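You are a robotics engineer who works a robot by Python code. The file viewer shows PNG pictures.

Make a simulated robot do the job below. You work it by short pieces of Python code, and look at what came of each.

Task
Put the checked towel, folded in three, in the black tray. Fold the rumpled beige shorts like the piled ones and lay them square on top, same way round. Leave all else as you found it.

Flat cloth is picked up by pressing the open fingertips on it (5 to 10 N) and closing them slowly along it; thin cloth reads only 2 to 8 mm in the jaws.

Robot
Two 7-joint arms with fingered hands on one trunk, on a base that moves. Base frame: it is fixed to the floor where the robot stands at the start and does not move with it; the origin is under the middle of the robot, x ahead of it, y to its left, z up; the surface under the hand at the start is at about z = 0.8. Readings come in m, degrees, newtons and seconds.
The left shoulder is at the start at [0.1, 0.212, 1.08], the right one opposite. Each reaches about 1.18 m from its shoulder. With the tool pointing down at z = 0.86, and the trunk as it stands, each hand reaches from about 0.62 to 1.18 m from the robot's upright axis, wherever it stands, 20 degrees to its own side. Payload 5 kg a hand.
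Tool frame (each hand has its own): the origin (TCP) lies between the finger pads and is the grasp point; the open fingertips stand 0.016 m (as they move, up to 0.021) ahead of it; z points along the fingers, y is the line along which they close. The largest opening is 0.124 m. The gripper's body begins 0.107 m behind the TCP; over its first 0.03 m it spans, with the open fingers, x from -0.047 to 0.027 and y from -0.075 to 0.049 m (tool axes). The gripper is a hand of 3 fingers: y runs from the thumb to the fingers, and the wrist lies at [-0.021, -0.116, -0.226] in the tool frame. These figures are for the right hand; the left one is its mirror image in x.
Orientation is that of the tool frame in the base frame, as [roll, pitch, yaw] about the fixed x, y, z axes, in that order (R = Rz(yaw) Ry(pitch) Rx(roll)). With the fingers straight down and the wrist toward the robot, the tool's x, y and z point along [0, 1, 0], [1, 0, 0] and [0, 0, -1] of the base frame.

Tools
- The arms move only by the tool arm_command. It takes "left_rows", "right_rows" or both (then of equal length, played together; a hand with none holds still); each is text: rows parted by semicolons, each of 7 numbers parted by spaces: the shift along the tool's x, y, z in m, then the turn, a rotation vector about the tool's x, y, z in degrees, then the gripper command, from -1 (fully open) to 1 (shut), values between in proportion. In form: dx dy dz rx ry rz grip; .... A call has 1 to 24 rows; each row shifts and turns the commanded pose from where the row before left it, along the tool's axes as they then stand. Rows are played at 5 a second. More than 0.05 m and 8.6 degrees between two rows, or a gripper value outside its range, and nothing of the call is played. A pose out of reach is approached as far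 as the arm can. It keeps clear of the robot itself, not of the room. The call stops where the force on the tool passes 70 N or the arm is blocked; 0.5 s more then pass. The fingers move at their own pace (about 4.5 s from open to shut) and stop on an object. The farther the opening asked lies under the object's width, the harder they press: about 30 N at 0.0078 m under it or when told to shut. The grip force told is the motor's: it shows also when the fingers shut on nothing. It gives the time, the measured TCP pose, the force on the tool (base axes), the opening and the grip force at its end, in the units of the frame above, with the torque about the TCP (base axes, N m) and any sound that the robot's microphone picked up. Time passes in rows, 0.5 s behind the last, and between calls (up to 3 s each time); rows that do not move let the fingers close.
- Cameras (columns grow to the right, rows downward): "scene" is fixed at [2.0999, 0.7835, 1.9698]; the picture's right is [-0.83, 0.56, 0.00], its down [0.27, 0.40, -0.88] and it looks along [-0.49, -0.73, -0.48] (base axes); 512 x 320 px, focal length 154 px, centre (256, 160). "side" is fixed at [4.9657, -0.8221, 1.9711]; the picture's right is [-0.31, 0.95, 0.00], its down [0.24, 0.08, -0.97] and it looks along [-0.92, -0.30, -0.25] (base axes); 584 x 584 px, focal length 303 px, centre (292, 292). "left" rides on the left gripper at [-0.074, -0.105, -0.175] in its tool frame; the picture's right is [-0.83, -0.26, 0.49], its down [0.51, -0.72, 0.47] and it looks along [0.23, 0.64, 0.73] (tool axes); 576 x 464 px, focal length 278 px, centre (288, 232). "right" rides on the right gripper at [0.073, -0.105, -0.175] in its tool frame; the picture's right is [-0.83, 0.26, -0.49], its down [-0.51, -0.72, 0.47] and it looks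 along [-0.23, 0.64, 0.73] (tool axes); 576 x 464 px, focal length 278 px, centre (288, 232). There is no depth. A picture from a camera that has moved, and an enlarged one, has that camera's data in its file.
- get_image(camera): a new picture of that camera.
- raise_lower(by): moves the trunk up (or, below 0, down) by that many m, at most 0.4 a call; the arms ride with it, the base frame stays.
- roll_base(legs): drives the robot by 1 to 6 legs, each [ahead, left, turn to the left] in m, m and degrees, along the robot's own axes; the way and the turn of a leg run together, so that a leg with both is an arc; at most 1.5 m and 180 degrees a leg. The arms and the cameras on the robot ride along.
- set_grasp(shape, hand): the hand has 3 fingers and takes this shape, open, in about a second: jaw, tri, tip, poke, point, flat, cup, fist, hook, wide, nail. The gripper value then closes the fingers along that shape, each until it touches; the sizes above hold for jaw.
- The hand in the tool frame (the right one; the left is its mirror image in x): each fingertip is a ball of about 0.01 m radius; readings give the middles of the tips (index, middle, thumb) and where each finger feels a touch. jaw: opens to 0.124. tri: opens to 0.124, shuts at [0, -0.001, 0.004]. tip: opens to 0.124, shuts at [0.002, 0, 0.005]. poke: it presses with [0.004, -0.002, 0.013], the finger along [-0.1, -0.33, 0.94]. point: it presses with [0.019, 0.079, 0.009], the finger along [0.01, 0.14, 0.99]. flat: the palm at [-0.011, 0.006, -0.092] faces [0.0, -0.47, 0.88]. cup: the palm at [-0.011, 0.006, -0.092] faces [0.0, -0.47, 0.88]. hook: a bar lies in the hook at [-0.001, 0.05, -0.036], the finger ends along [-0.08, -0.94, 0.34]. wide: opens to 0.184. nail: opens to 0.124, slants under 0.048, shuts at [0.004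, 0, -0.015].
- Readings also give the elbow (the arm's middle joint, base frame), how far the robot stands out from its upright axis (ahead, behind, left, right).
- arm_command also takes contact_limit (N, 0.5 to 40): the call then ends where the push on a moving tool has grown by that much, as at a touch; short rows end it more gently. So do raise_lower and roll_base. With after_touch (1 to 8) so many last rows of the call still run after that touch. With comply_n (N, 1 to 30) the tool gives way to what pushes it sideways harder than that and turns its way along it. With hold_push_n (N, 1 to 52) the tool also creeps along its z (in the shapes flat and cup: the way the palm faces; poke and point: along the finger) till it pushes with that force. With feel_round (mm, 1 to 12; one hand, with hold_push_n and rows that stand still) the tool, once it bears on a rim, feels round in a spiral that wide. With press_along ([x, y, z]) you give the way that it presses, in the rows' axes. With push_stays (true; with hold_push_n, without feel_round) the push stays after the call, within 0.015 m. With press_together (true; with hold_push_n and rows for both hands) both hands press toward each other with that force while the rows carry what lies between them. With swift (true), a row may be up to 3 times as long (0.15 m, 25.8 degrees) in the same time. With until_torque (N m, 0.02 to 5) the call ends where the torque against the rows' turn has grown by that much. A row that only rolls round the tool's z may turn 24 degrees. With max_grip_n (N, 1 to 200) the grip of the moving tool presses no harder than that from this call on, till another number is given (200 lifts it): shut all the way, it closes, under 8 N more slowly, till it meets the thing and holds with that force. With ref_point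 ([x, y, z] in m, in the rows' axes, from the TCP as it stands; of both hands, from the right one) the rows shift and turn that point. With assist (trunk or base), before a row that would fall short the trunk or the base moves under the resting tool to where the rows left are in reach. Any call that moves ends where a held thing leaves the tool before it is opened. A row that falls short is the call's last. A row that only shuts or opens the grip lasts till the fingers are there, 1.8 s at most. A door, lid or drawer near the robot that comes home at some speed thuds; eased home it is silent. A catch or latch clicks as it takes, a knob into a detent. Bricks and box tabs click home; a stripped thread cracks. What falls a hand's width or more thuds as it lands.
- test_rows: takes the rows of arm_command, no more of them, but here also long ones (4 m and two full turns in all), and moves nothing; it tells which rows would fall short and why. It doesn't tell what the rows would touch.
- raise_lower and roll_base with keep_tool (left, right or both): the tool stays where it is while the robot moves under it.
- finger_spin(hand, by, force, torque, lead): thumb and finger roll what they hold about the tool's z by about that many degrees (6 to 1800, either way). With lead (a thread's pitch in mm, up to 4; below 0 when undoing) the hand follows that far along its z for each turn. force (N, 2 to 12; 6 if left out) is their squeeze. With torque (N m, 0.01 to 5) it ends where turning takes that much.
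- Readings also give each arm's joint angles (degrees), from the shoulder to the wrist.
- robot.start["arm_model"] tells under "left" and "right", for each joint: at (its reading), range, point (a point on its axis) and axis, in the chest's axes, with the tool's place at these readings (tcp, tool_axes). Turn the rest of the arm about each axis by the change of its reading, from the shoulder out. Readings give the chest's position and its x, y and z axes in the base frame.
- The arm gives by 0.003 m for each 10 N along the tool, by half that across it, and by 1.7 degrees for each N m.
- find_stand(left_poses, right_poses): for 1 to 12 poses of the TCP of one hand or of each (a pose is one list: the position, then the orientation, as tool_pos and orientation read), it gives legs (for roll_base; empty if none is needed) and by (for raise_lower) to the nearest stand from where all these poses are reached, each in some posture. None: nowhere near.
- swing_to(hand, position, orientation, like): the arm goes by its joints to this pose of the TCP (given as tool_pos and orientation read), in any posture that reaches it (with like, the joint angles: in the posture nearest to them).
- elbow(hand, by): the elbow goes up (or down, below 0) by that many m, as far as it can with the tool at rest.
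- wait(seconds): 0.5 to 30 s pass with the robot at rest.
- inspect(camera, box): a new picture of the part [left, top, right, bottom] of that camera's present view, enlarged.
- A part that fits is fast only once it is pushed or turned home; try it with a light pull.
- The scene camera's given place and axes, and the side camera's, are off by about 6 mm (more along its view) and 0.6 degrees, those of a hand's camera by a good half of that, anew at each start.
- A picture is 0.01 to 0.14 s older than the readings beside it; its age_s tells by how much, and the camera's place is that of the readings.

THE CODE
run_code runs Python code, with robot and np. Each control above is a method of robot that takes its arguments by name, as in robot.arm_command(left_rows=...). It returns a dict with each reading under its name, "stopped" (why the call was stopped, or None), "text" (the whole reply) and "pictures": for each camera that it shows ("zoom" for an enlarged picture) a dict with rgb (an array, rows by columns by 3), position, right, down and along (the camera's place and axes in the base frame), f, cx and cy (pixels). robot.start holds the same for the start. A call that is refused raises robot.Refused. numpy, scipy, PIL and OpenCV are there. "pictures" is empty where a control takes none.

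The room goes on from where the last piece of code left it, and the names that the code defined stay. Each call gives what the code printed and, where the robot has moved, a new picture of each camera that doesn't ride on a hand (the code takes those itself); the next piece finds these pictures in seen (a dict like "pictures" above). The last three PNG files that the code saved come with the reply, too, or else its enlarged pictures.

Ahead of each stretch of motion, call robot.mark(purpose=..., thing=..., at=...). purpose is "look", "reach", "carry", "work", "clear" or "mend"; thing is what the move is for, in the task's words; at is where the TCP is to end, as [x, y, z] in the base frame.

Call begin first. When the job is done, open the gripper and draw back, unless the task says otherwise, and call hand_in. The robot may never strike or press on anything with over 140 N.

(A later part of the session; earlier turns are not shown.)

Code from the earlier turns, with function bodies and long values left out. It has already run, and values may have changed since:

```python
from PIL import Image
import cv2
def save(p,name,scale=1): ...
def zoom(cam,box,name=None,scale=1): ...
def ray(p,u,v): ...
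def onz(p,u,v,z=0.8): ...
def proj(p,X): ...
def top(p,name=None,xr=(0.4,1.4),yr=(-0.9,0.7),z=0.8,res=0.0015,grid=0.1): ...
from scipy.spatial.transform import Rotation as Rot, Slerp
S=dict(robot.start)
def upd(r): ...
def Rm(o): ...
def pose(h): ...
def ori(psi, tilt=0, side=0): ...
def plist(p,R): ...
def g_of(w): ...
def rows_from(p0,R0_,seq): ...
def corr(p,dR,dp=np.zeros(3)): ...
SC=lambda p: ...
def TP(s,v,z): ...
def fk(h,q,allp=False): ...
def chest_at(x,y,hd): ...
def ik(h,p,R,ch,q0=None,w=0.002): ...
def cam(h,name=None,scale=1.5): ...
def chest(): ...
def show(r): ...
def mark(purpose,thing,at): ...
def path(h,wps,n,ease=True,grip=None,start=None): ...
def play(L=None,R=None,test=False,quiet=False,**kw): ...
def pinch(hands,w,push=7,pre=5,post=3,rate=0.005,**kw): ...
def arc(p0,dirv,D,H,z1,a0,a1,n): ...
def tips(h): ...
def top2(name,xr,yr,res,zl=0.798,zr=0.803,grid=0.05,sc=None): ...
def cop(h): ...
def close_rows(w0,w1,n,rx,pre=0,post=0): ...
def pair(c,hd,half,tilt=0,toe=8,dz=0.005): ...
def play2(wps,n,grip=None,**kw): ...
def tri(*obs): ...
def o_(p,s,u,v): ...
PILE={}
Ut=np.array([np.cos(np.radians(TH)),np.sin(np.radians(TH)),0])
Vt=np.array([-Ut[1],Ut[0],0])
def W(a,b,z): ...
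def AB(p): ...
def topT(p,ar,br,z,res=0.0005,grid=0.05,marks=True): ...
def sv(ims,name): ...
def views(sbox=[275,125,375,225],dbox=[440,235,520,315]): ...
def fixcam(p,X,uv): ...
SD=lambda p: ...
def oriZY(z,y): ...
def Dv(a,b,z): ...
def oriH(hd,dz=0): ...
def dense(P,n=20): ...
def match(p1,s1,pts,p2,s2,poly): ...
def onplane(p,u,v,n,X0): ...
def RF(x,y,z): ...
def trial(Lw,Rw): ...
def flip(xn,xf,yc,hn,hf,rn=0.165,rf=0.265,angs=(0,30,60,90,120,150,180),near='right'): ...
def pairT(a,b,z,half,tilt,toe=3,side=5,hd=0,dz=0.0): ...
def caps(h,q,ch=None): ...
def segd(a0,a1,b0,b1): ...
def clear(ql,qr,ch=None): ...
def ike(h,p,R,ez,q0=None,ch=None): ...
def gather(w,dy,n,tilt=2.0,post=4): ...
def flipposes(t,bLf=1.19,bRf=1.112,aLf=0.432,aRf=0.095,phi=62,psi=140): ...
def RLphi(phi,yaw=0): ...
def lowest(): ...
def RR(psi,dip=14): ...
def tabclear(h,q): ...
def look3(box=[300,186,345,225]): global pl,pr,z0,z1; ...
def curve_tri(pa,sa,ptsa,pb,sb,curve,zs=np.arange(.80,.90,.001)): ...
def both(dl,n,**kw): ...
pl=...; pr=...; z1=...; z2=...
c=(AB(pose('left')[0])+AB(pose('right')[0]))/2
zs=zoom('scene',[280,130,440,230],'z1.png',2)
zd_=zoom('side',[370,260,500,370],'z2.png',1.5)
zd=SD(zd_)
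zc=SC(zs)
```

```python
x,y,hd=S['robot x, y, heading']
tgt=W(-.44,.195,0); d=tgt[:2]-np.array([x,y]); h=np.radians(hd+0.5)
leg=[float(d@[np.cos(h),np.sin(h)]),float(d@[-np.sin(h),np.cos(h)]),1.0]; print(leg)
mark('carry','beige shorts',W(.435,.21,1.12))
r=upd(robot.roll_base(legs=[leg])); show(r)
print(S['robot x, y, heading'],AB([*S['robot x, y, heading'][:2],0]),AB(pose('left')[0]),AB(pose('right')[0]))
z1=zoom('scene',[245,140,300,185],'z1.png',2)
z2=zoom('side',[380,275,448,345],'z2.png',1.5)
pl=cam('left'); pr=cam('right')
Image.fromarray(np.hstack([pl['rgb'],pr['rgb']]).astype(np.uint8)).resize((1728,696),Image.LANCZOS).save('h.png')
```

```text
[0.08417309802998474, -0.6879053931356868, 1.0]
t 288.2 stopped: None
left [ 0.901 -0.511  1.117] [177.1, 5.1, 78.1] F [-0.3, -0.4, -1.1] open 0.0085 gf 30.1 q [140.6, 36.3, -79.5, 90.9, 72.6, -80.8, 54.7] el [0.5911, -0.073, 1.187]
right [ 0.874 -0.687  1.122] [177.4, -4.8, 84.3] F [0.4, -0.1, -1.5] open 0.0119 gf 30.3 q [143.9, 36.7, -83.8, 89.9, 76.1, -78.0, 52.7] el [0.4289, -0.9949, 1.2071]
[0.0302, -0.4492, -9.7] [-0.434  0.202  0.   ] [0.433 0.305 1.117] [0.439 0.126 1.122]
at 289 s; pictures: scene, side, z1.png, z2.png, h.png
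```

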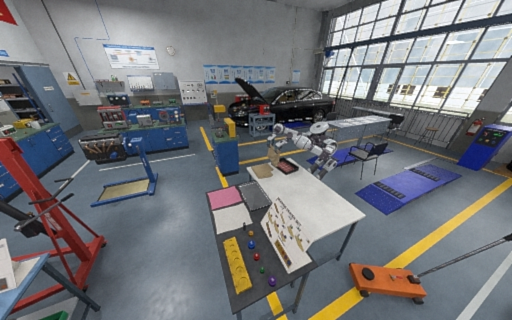

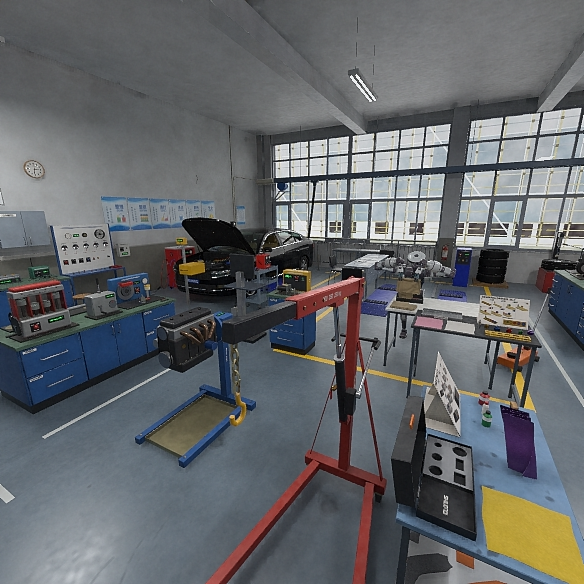

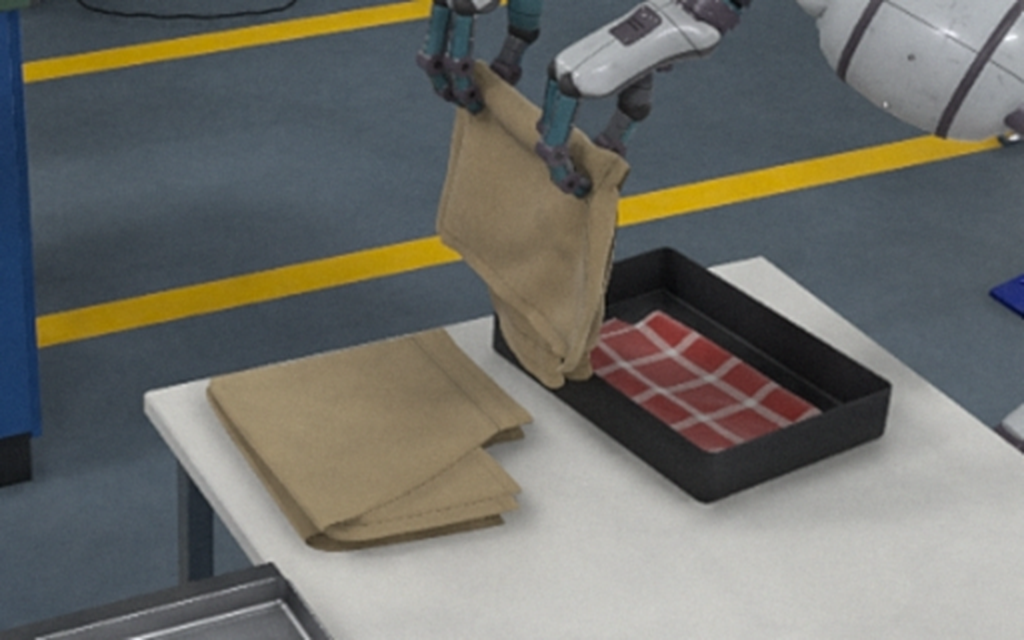

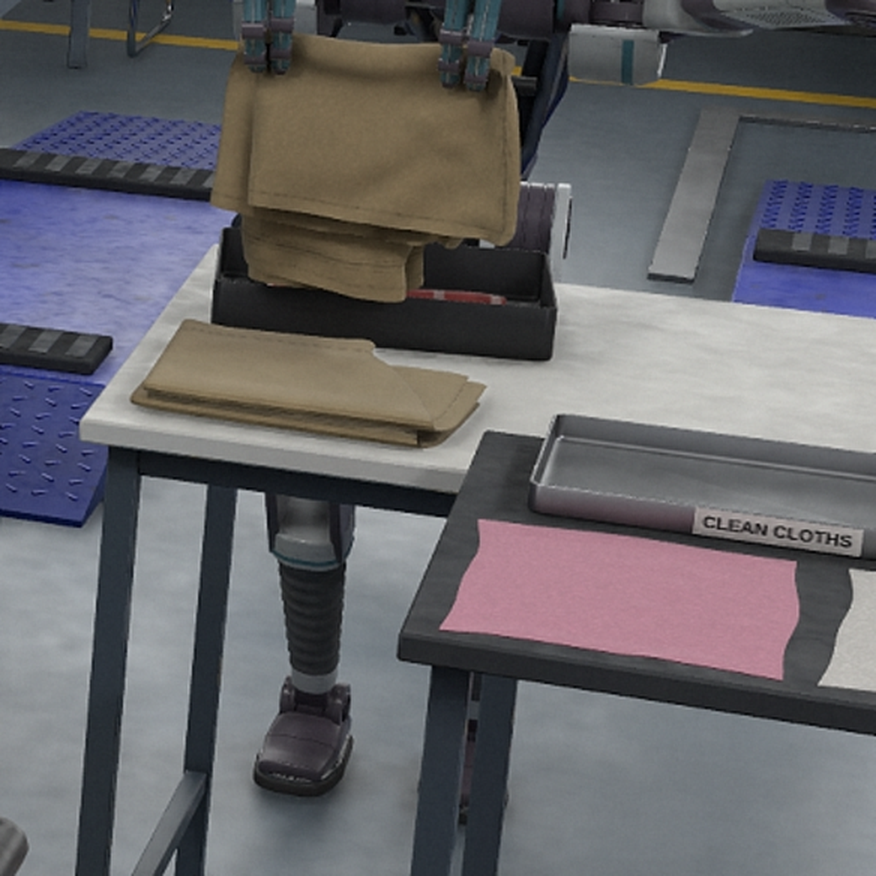

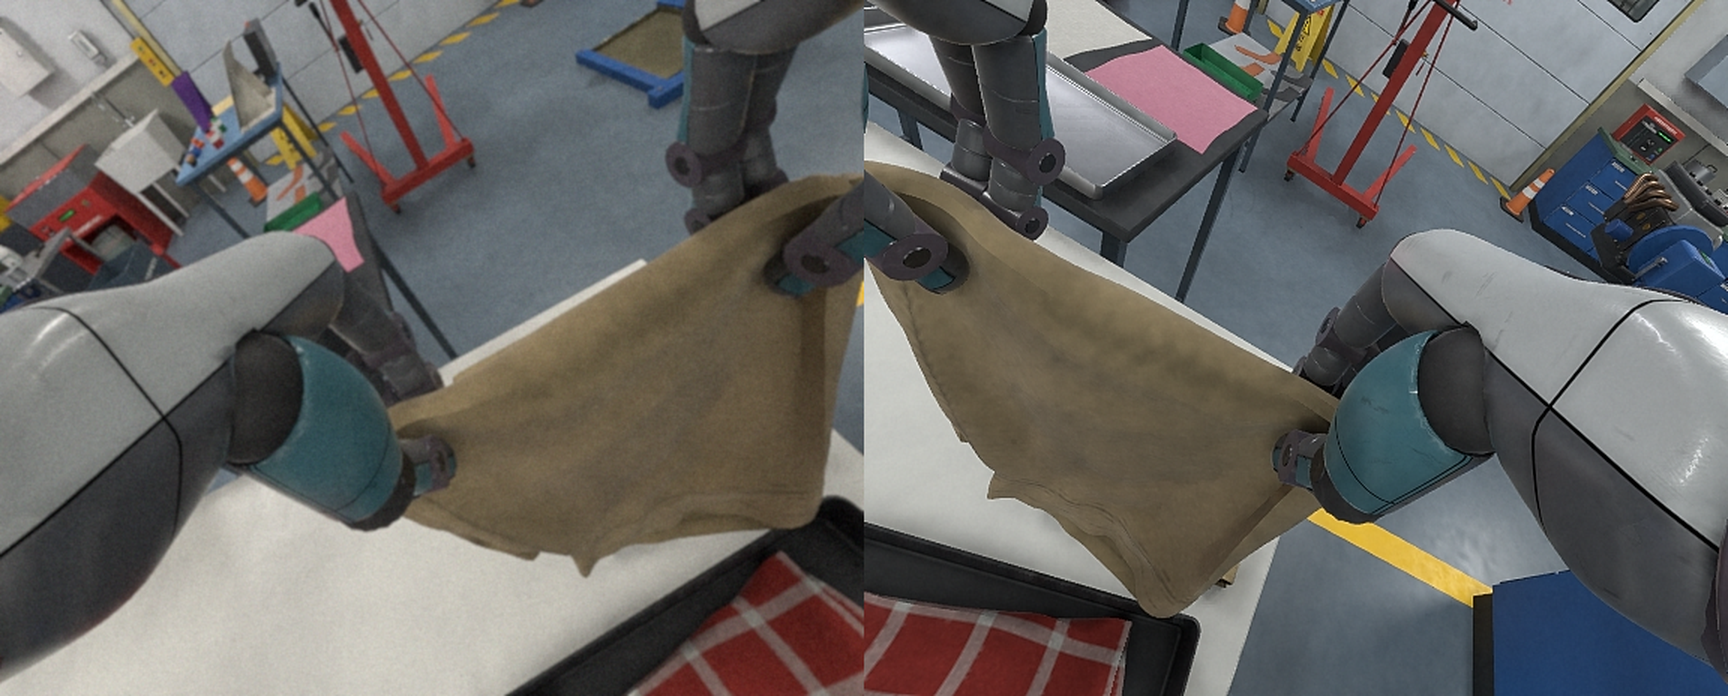

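```python
zc=SC(z1); zd=SD(z2)
for n,a_,b_ in [('waistR',(443,328),(186,320)),('waistL',(533,420),(374,343)),('farR',(210,381),(143,387)),('farL',(325,528),(432,428)),('legA',(521,489),(468,376)),('legB',(519,505),(486,385)),('hang waistL low',(560,386),(403,301))]:
    X,e=tri(o_(zc,2,*a_),o_(zd,1.5,*b_)); print(n,np.round(AB(X),3),round(e,4))
ims=[]
for p,s,raw in((zc,2,z1),(zd,1.5,z2)):
    im=cv2.resize(np.asarray(raw['rgb']).astype(np.uint8),None,fx=s,fy=s,interpolation=cv2.INTER_CUBIC)
    for h in('left','right'):
        for q in proj(p,tips(h))*s: cv2.circle(im,(int(q[0]),int(q[1])),3,(0,255,0),-1)
    ims.append(im)
Image.fromarray(np.hstack([ims[0][0:300,380:700],ims[1][0:300,200:560]])).resize((1360,600)).save('t.png')
X,e=tri(o_(pl,1.5,805,522),o_(pr,1.5,301,612)); print('waistR',np.round(AB(X),3),e)
X,e=tri(o_(pl,1.5,585,575),o_(pr,1.5,124,497)); print('waistL up',np.round(AB(X),3),e)
print('pile waistR by right cam',np.round(AB(onz(pr,(1228-864)/1.5,586/1.5,.825)),3))
```

```text
waistR [0.432 0.059 0.826] 0.005
waistL [0.431 0.25  0.826] 0.003
farR [0.697 0.068 0.827] 0.007
farL [0.694 0.341 0.826] 0.0068
legA [0.499 0.35  0.824] 0.0041
legB [0.511 0.369 0.821] 0.0045
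hang waistL low [0.416 0.271 0.872] 0.0042
waistR [0.377 0.114 0.865] 0.0060135571227246
waistL up [0.391 0.282 0.897] 0.0013938388371508592
pile waistR by right cam [0.433 0.06  0.825]
at 289 s; pictures: t.png
```

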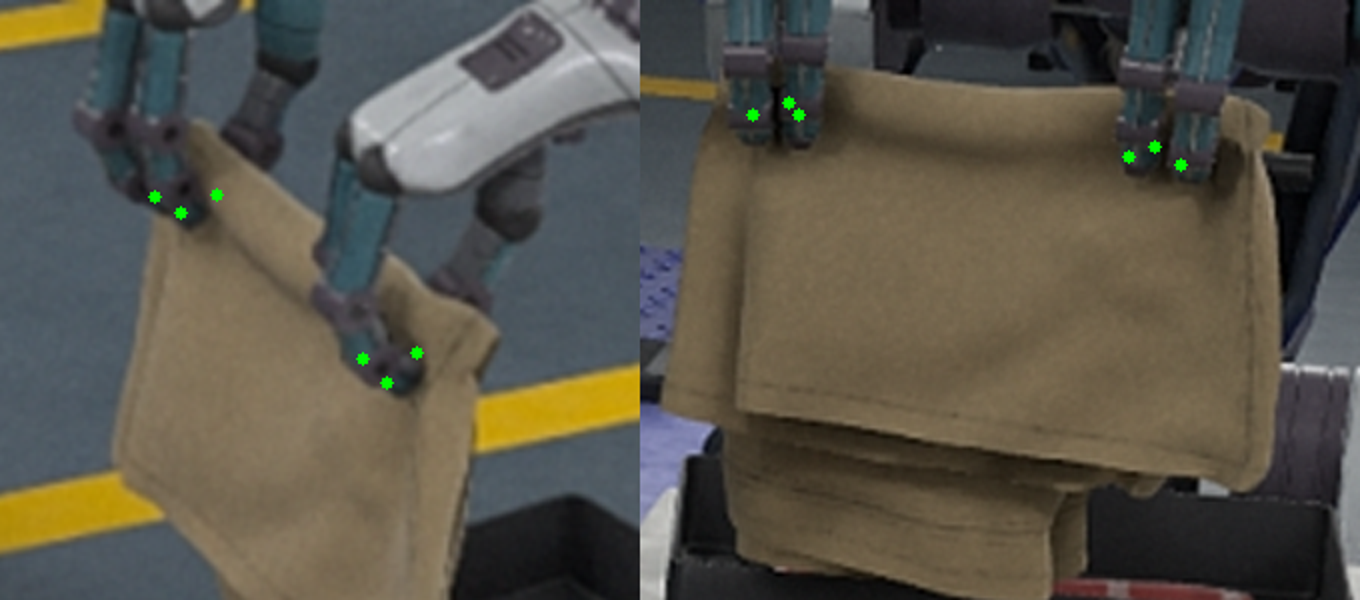

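```python
def cen(): return (AB(pose('left')[0])+AB(pose('right')[0]))/2
def goto2(pts,n,tilt=0,**kw):
    c=cen(); pL,RL=pose('left'); pR,RR2=pose('right'); wl=[];wr=[]
    ax=(pL-pR); ax[2]=0; ax/=np.linalg.norm(ax)
    for q in pts:
        d=Ut*(q[0]-c[0])+Vt*(q[1]-c[1])+np.array([0,0,q[2]-c[2]]); T=Rot.from_rotvec(-ax*np.radians(q[3] if len(q)>3 else 0))
        wl.append((pL+d,T*RL)); wr.append((pR+d,T*RR2))
    kw.setdefault('grip',1)
    return path('left',wl,n,**kw),path('right',wr,n,**kw)
Ls,Rs=goto2([(.437,.188,1.08),(.452,.183,1.048),(.468,.185,1.015),(.478,.188,.995)],14)
t=play(Ls,Rs,test=True)
def look4():
    global z1,z2,pl,pr
    z1=zoom('scene',[248,150,290,182],'z1.png',2)
    z2=zoom('side',[382,285,438,340],'z2.png',1.5)
    pl=cam('left'); pr=cam('right')
    Image.fromarray(np.hstack([pl['rgb'],pr['rgb']]).astype(np.uint8)).resize((1728,696),Image.LANCZOS).save('h.png')
if 'short' not in t:
    mark('carry','beige shorts',(Ls[-1][0]+Rs[-1][0])/2)
    r=play(Ls,Rs); print(cen()); look4()
```

```text
every row is in reach
t 292.3 stopped: None
left [ 0.938 -0.544  0.993] [177.1, 5.2, 78.0] F [-0.5, -0.1, -0.7] open 0.0085 gf 29.7 q [132.2, 33.6, -83.1, 89.2, 64.8, -72.9, 57.7] el [0.6109, -0.0958, 1.129]
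right [ 0.91  -0.721  0.997] [177.4, -4.8, 84.3] F [0.3, 0.1, -0.3] open 0.0119 gf 30.6 q [135.3, 39.0, -87.2, 89.5, 69.8, -68.9, 52.2] el [0.4302, -1.0109, 1.145]
  | left joints allow a turn about the tool's z of: [140.0, -130.0]
  | right joints allow a turn about the tool's z of: [140.0, -130.0]
[0.478 0.189 0.995]
at 293 s; pictures: scene, side, z1.png, z2.png, h.png
```

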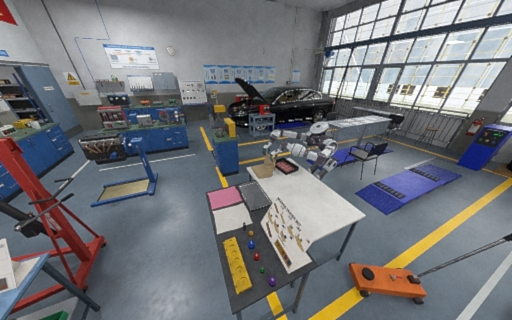

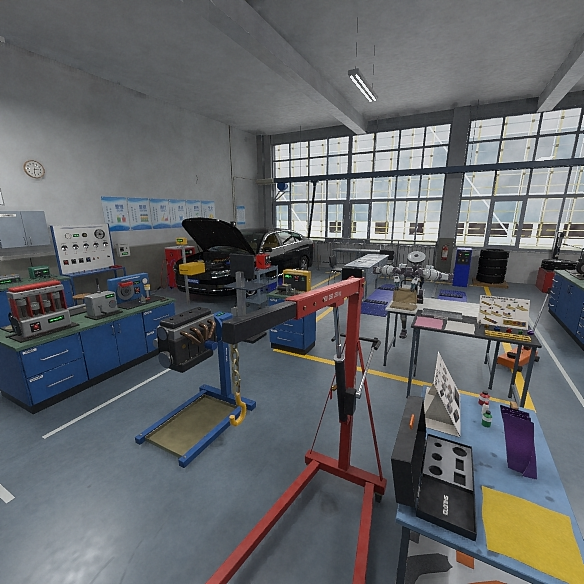

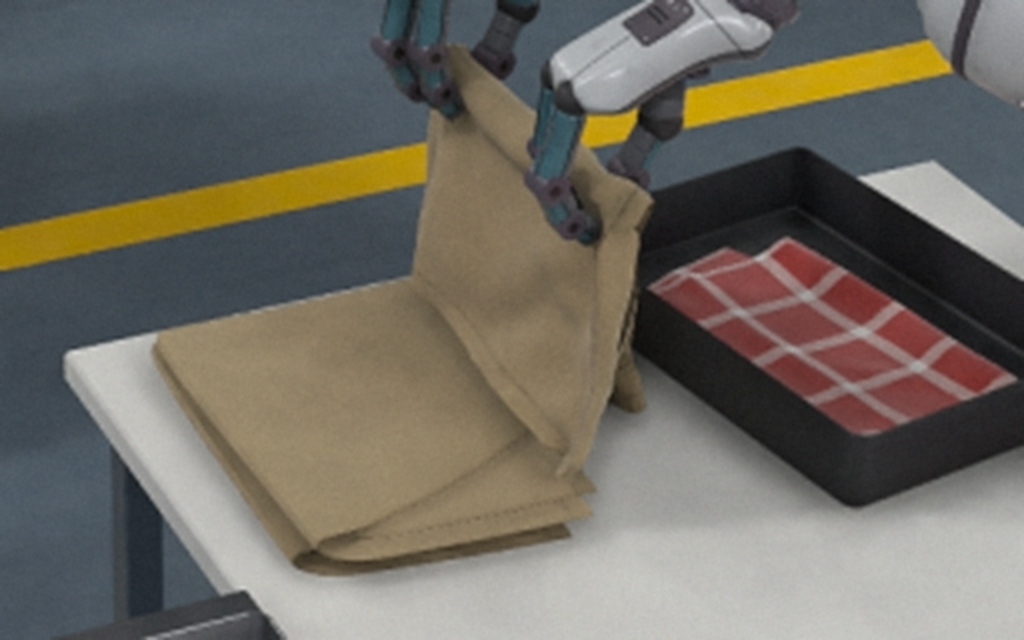

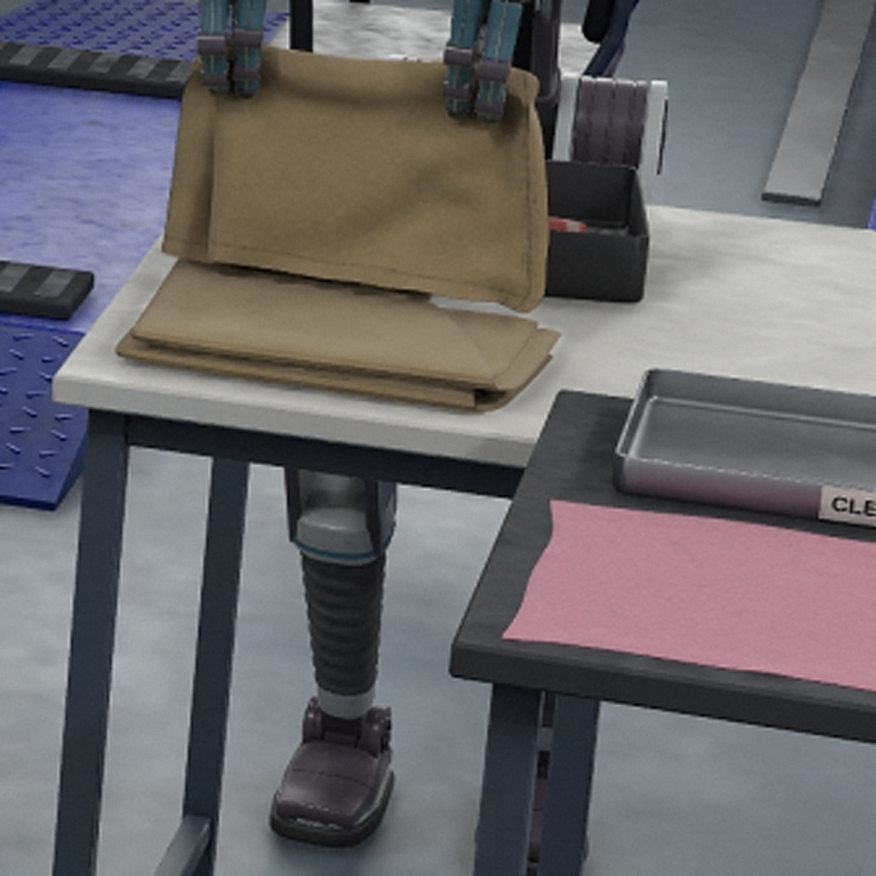

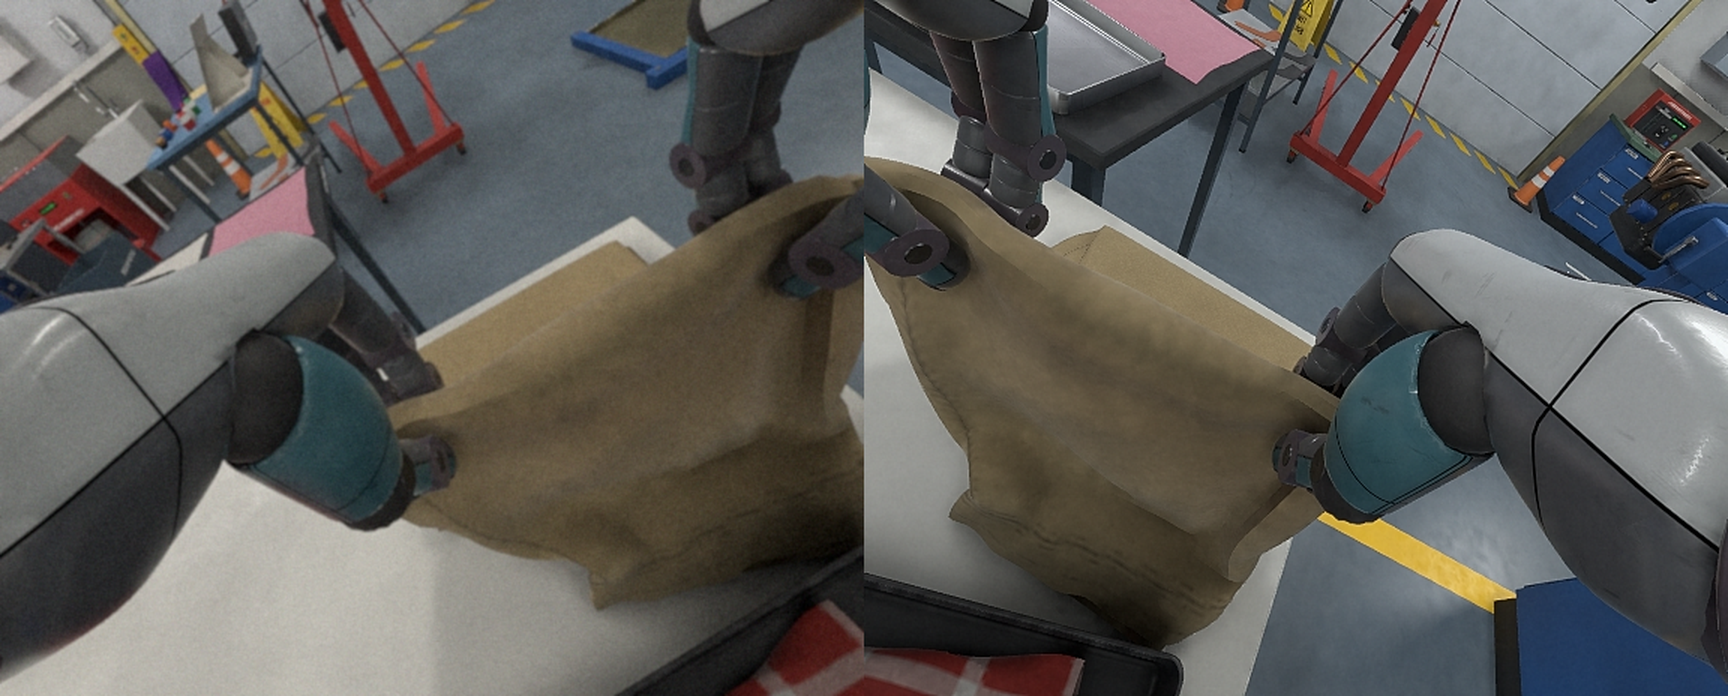

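```python
zc=SC(z1); zd=SD(z2)
for n,ob in [('waistL',[o_(pl,1.5,598,610),o_(pr,1.5,86,520)]),('waistL sc',[o_(pl,1.5,598,610),o_(zc,2,642,410)]),('low inner',[o_(zd,1.5,163,250),o_(zc,2,413,275)]),('up outer',[o_(zd,1.5,528,312),o_(zc,2,560,476)]),('up inner',[o_(zd,1.5,210,262),o_(zc,2,440,302)]),('farL',[o_(zd,1.5,497,388),o_(zc,2,318,543)])]:
    X,e=tri(*ob); print(n,np.round(AB(X),3),round(e,4))
print('waistR',np.round(AB(onz(pr,(1170-864)/1.5,645/1.5,.81)),3),'tray corner',np.round(AB(onz(pr,(1172-864)/1.5,652/1.5,.856)),3))
zr=zoom('right',[30,280,290,464],'zr.png',2)
```

```text
waistL [0.405 0.255 0.802] 0.0016
waistL sc [0.405 0.253 0.808] 0.0024
low inner [0.489 0.055 0.834] 0.0028
up outer [0.523 0.345 0.837] 0.0035
up inner [0.485 0.092 0.829] 0.0015
farL [0.696 0.344 0.827] 0.0078
waistR [0.399 0.082 0.81 ] tray corner [0.392 0.088 0.856]
at 293 s; pictures: zr.png
```

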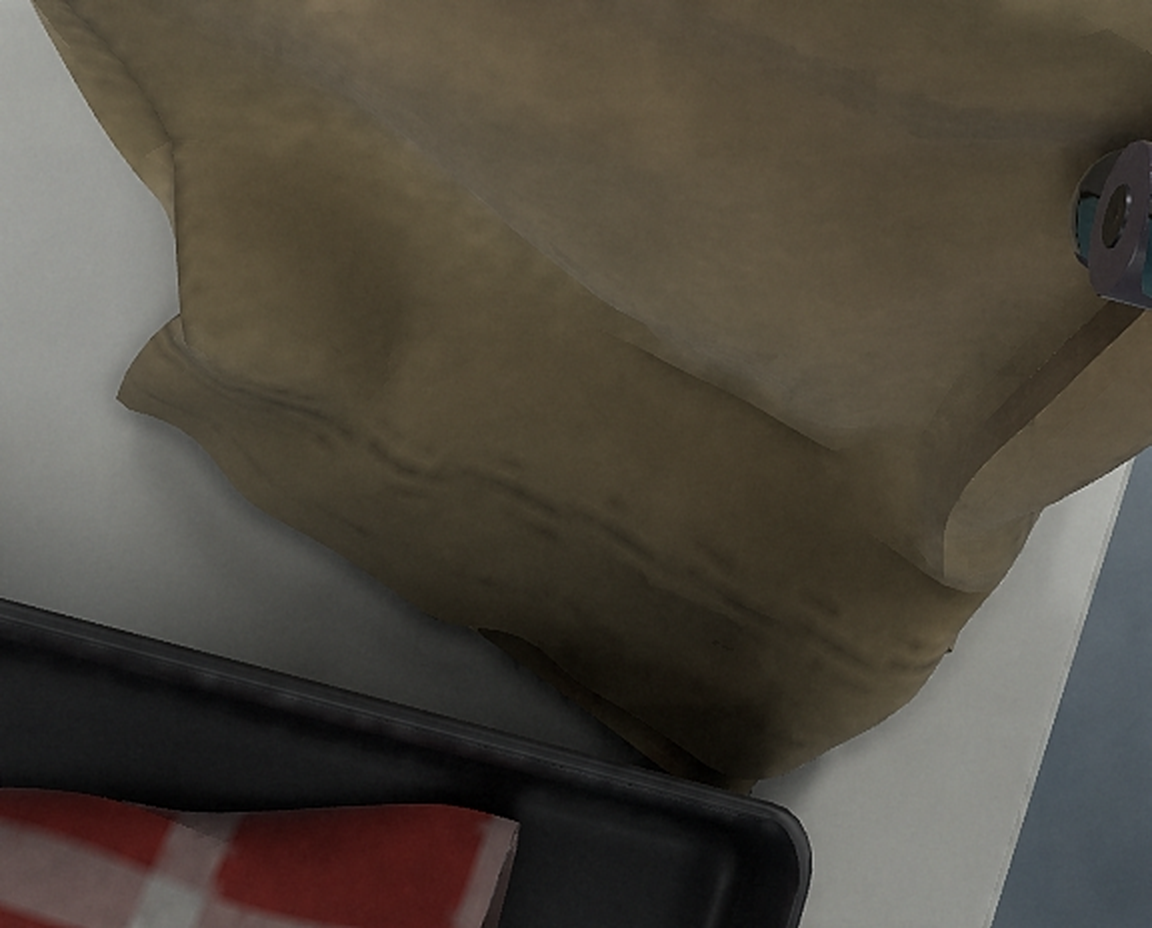

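```python
Ls,Rs=goto2([(.497,.191,.98),(.535,.194,.955),(.58,.198,.922),(.635,.2,.888)],14)
t=play(Ls,Rs,test=True)
if 'short' not in t:
    mark('carry','beige shorts',(Ls[-1][0]+Rs[-1][0])/2)
    r=play(Ls,Rs); print(cen(),lowest()); look4()
```

```text
every row is in reach
t 296.6 stopped: None
left [ 1.095 -0.564  0.885] [177.1, 5.1, 78.1] F [-0.4, -0.5, -0.2] open 0.0085 gf 29.6 q [124.7, 19.2, -83.4, 54.4, 65.5, -58.5, 39.3] el [0.639, -0.2138, 1.0739]
right [ 1.068 -0.74   0.889] [177.3, -4.6, 84.3] F [-0.3, 0.3, -0.5] open 0.0119 gf 29.5 q [126.9, 22.5, -87.5, 54.3, 71.7, -55.9, 34.5] el [0.5161, -0.8999, 1.088]
  | left joints allow a turn about the tool's z of: [50.0, -60.0]
  | right joints allow a turn about the tool's z of: [70.0, -50.0]
[0.636 0.2   0.887] [(0.149, 'left', 'hand'), (0.154, 'right', 'hand')]
at 297 s; pictures: scene, side, z1.png, z2.png, h.png
```

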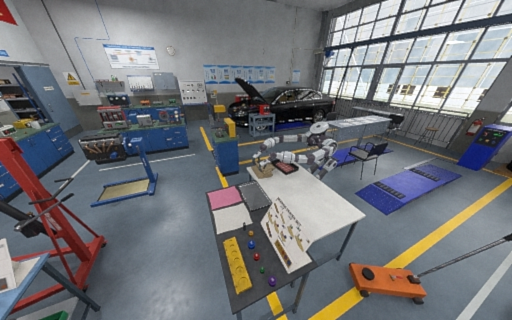

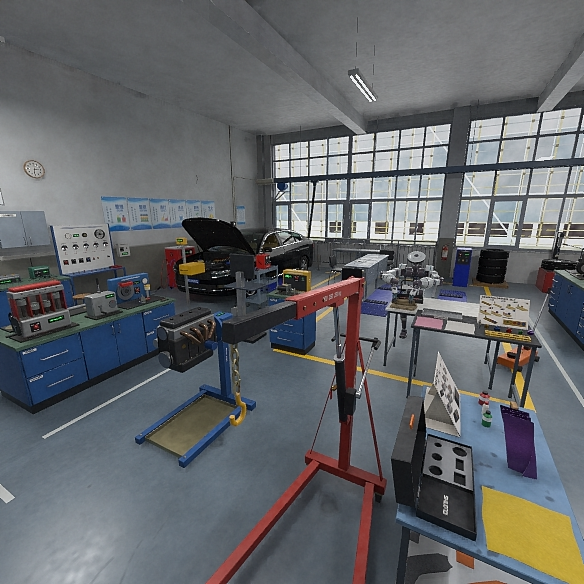

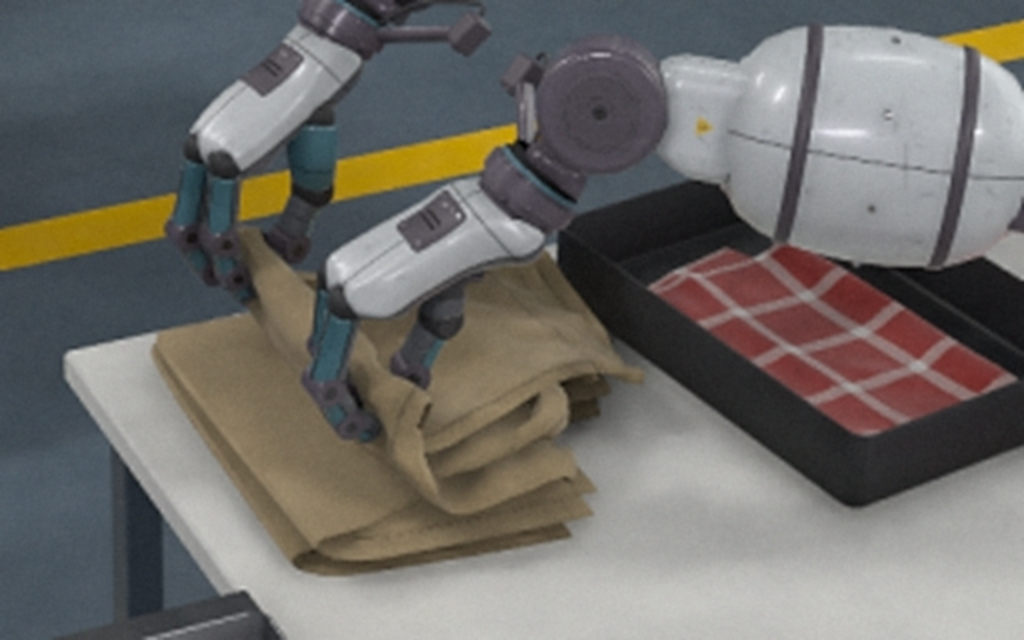

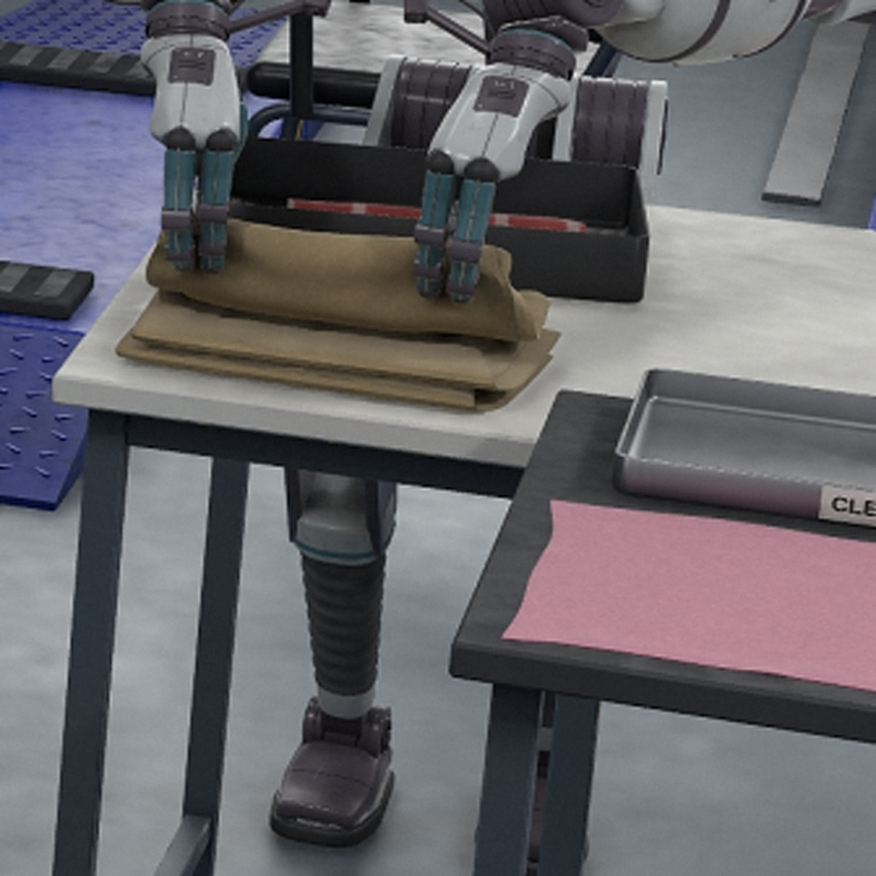

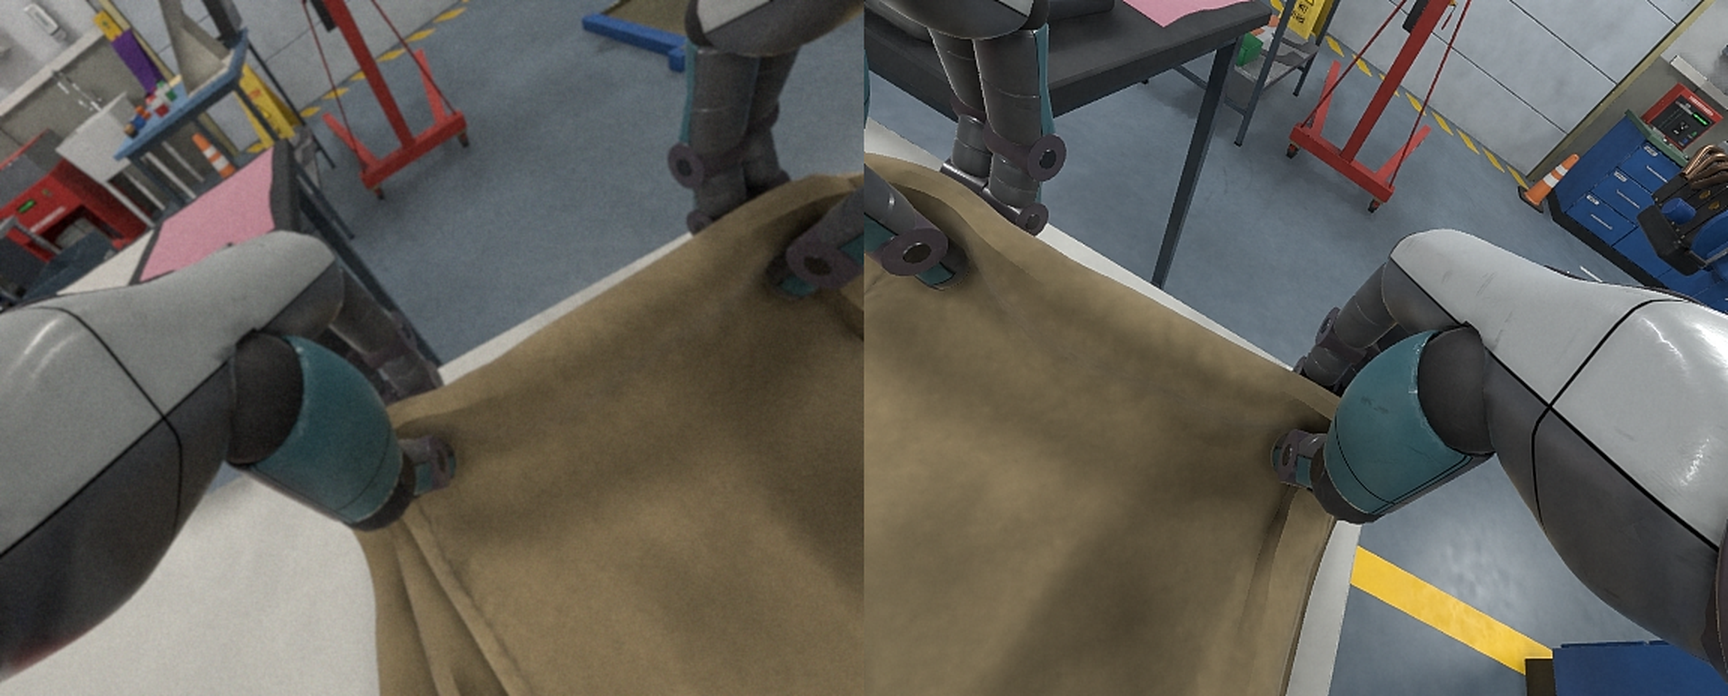

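```python
z3=zoom('scene',[256,158,282,180],'z3.png',2.5)
zc=SC(z1)
for n,(u,v),z in [('waistL up',(643,377),.835),('waistR',(548,256),.84),('waistL low',(607,385),.83),('leg outer',(567,450),.835),('pile waistL',(600,408),.815)]:
    print(n,np.round(AB(onz(zc,u/2,v/2,z)),3))
X,e=tri(o_(SD(z2),1.5,550,297),o_(zc,2,567,450)); print(np.round(AB(X),3),e)
sv([topT(zc,(0.33,0.76),(0.0,0.42),0.835,res=0.0006)],'t.png')
```

```text
waistL up [0.407 0.251 0.835]
waistR [0.393 0.084 0.84 ]
waistL low [0.431 0.243 0.83 ]
leg outer [0.499 0.311 0.835]
pile waistL [0.438 0.247 0.815]
[0.525 0.357 0.858] 0.009680204796901242
at 297 s; pictures: z3.png, t.png
```

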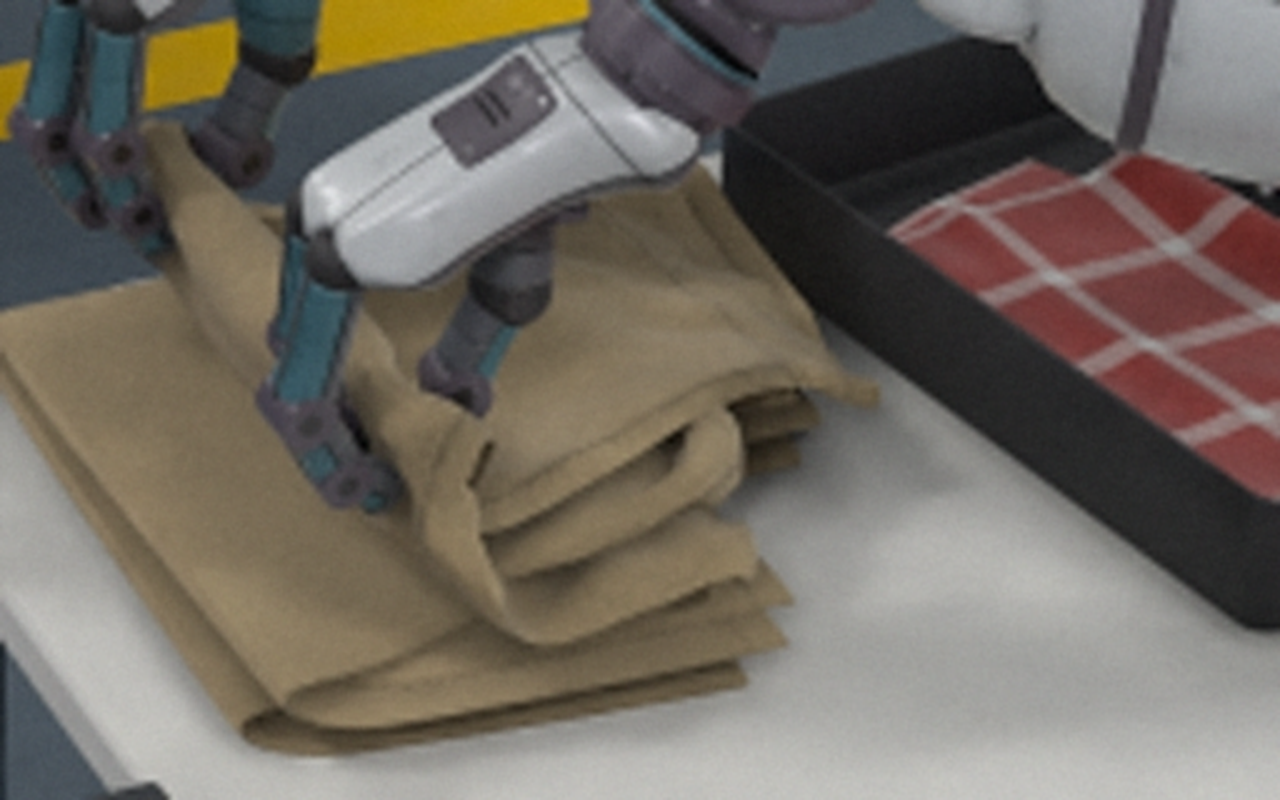

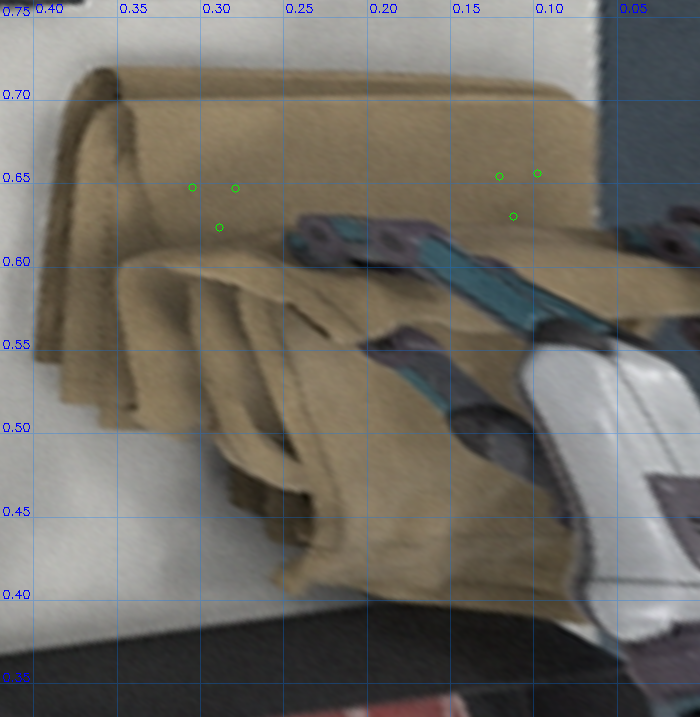

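```python
Ls,Rs=goto2([(.657,.2,.88,0),(.674,.2,.868,-2)],7)
t=play(Ls,Rs,test=True)
if 'short' not in t:
    mark('carry','beige shorts',(Ls[-1][0]+Rs[-1][0])/2)
    r=play(Ls,Rs); print(cen(),lowest()); look4()
    z3=zoom('scene',[254,158,280,180],'z2.png',2.5)
```

```text
every row is in reach
t 298.6 stopped: None
left [ 1.132 -0.57   0.867] [178.7, 5.2, 78.1] F [-1.0, -0.2, 0.3] open 0.0085 gf 30.0 q [124.3, 11.4, -82.2, 37.3, 70.3, -56.1, 28.7] el [0.641, -0.279, 1.069]
right [ 1.103 -0.747  0.871] [179.4, -4.7, 84.4] F [-0.7, 0.5, -0.6] open 0.0119 gf 29.9 q [125.4, 14.3, -84.5, 36.7, 76.1, -55.5, 22.7] el [0.5439, -0.8371, 1.077]
  | left joints allow a turn about the tool's z of: [30.0, -40.0]
  | right joints allow a turn about the tool's z of: [40.0, -20.0]
[0.673 0.2   0.869] [(0.131, 'left', 'hand'), (0.135, 'right', 'hand')]
at 299 s; pictures: scene, side, z1.png, h.png, z2.png
```

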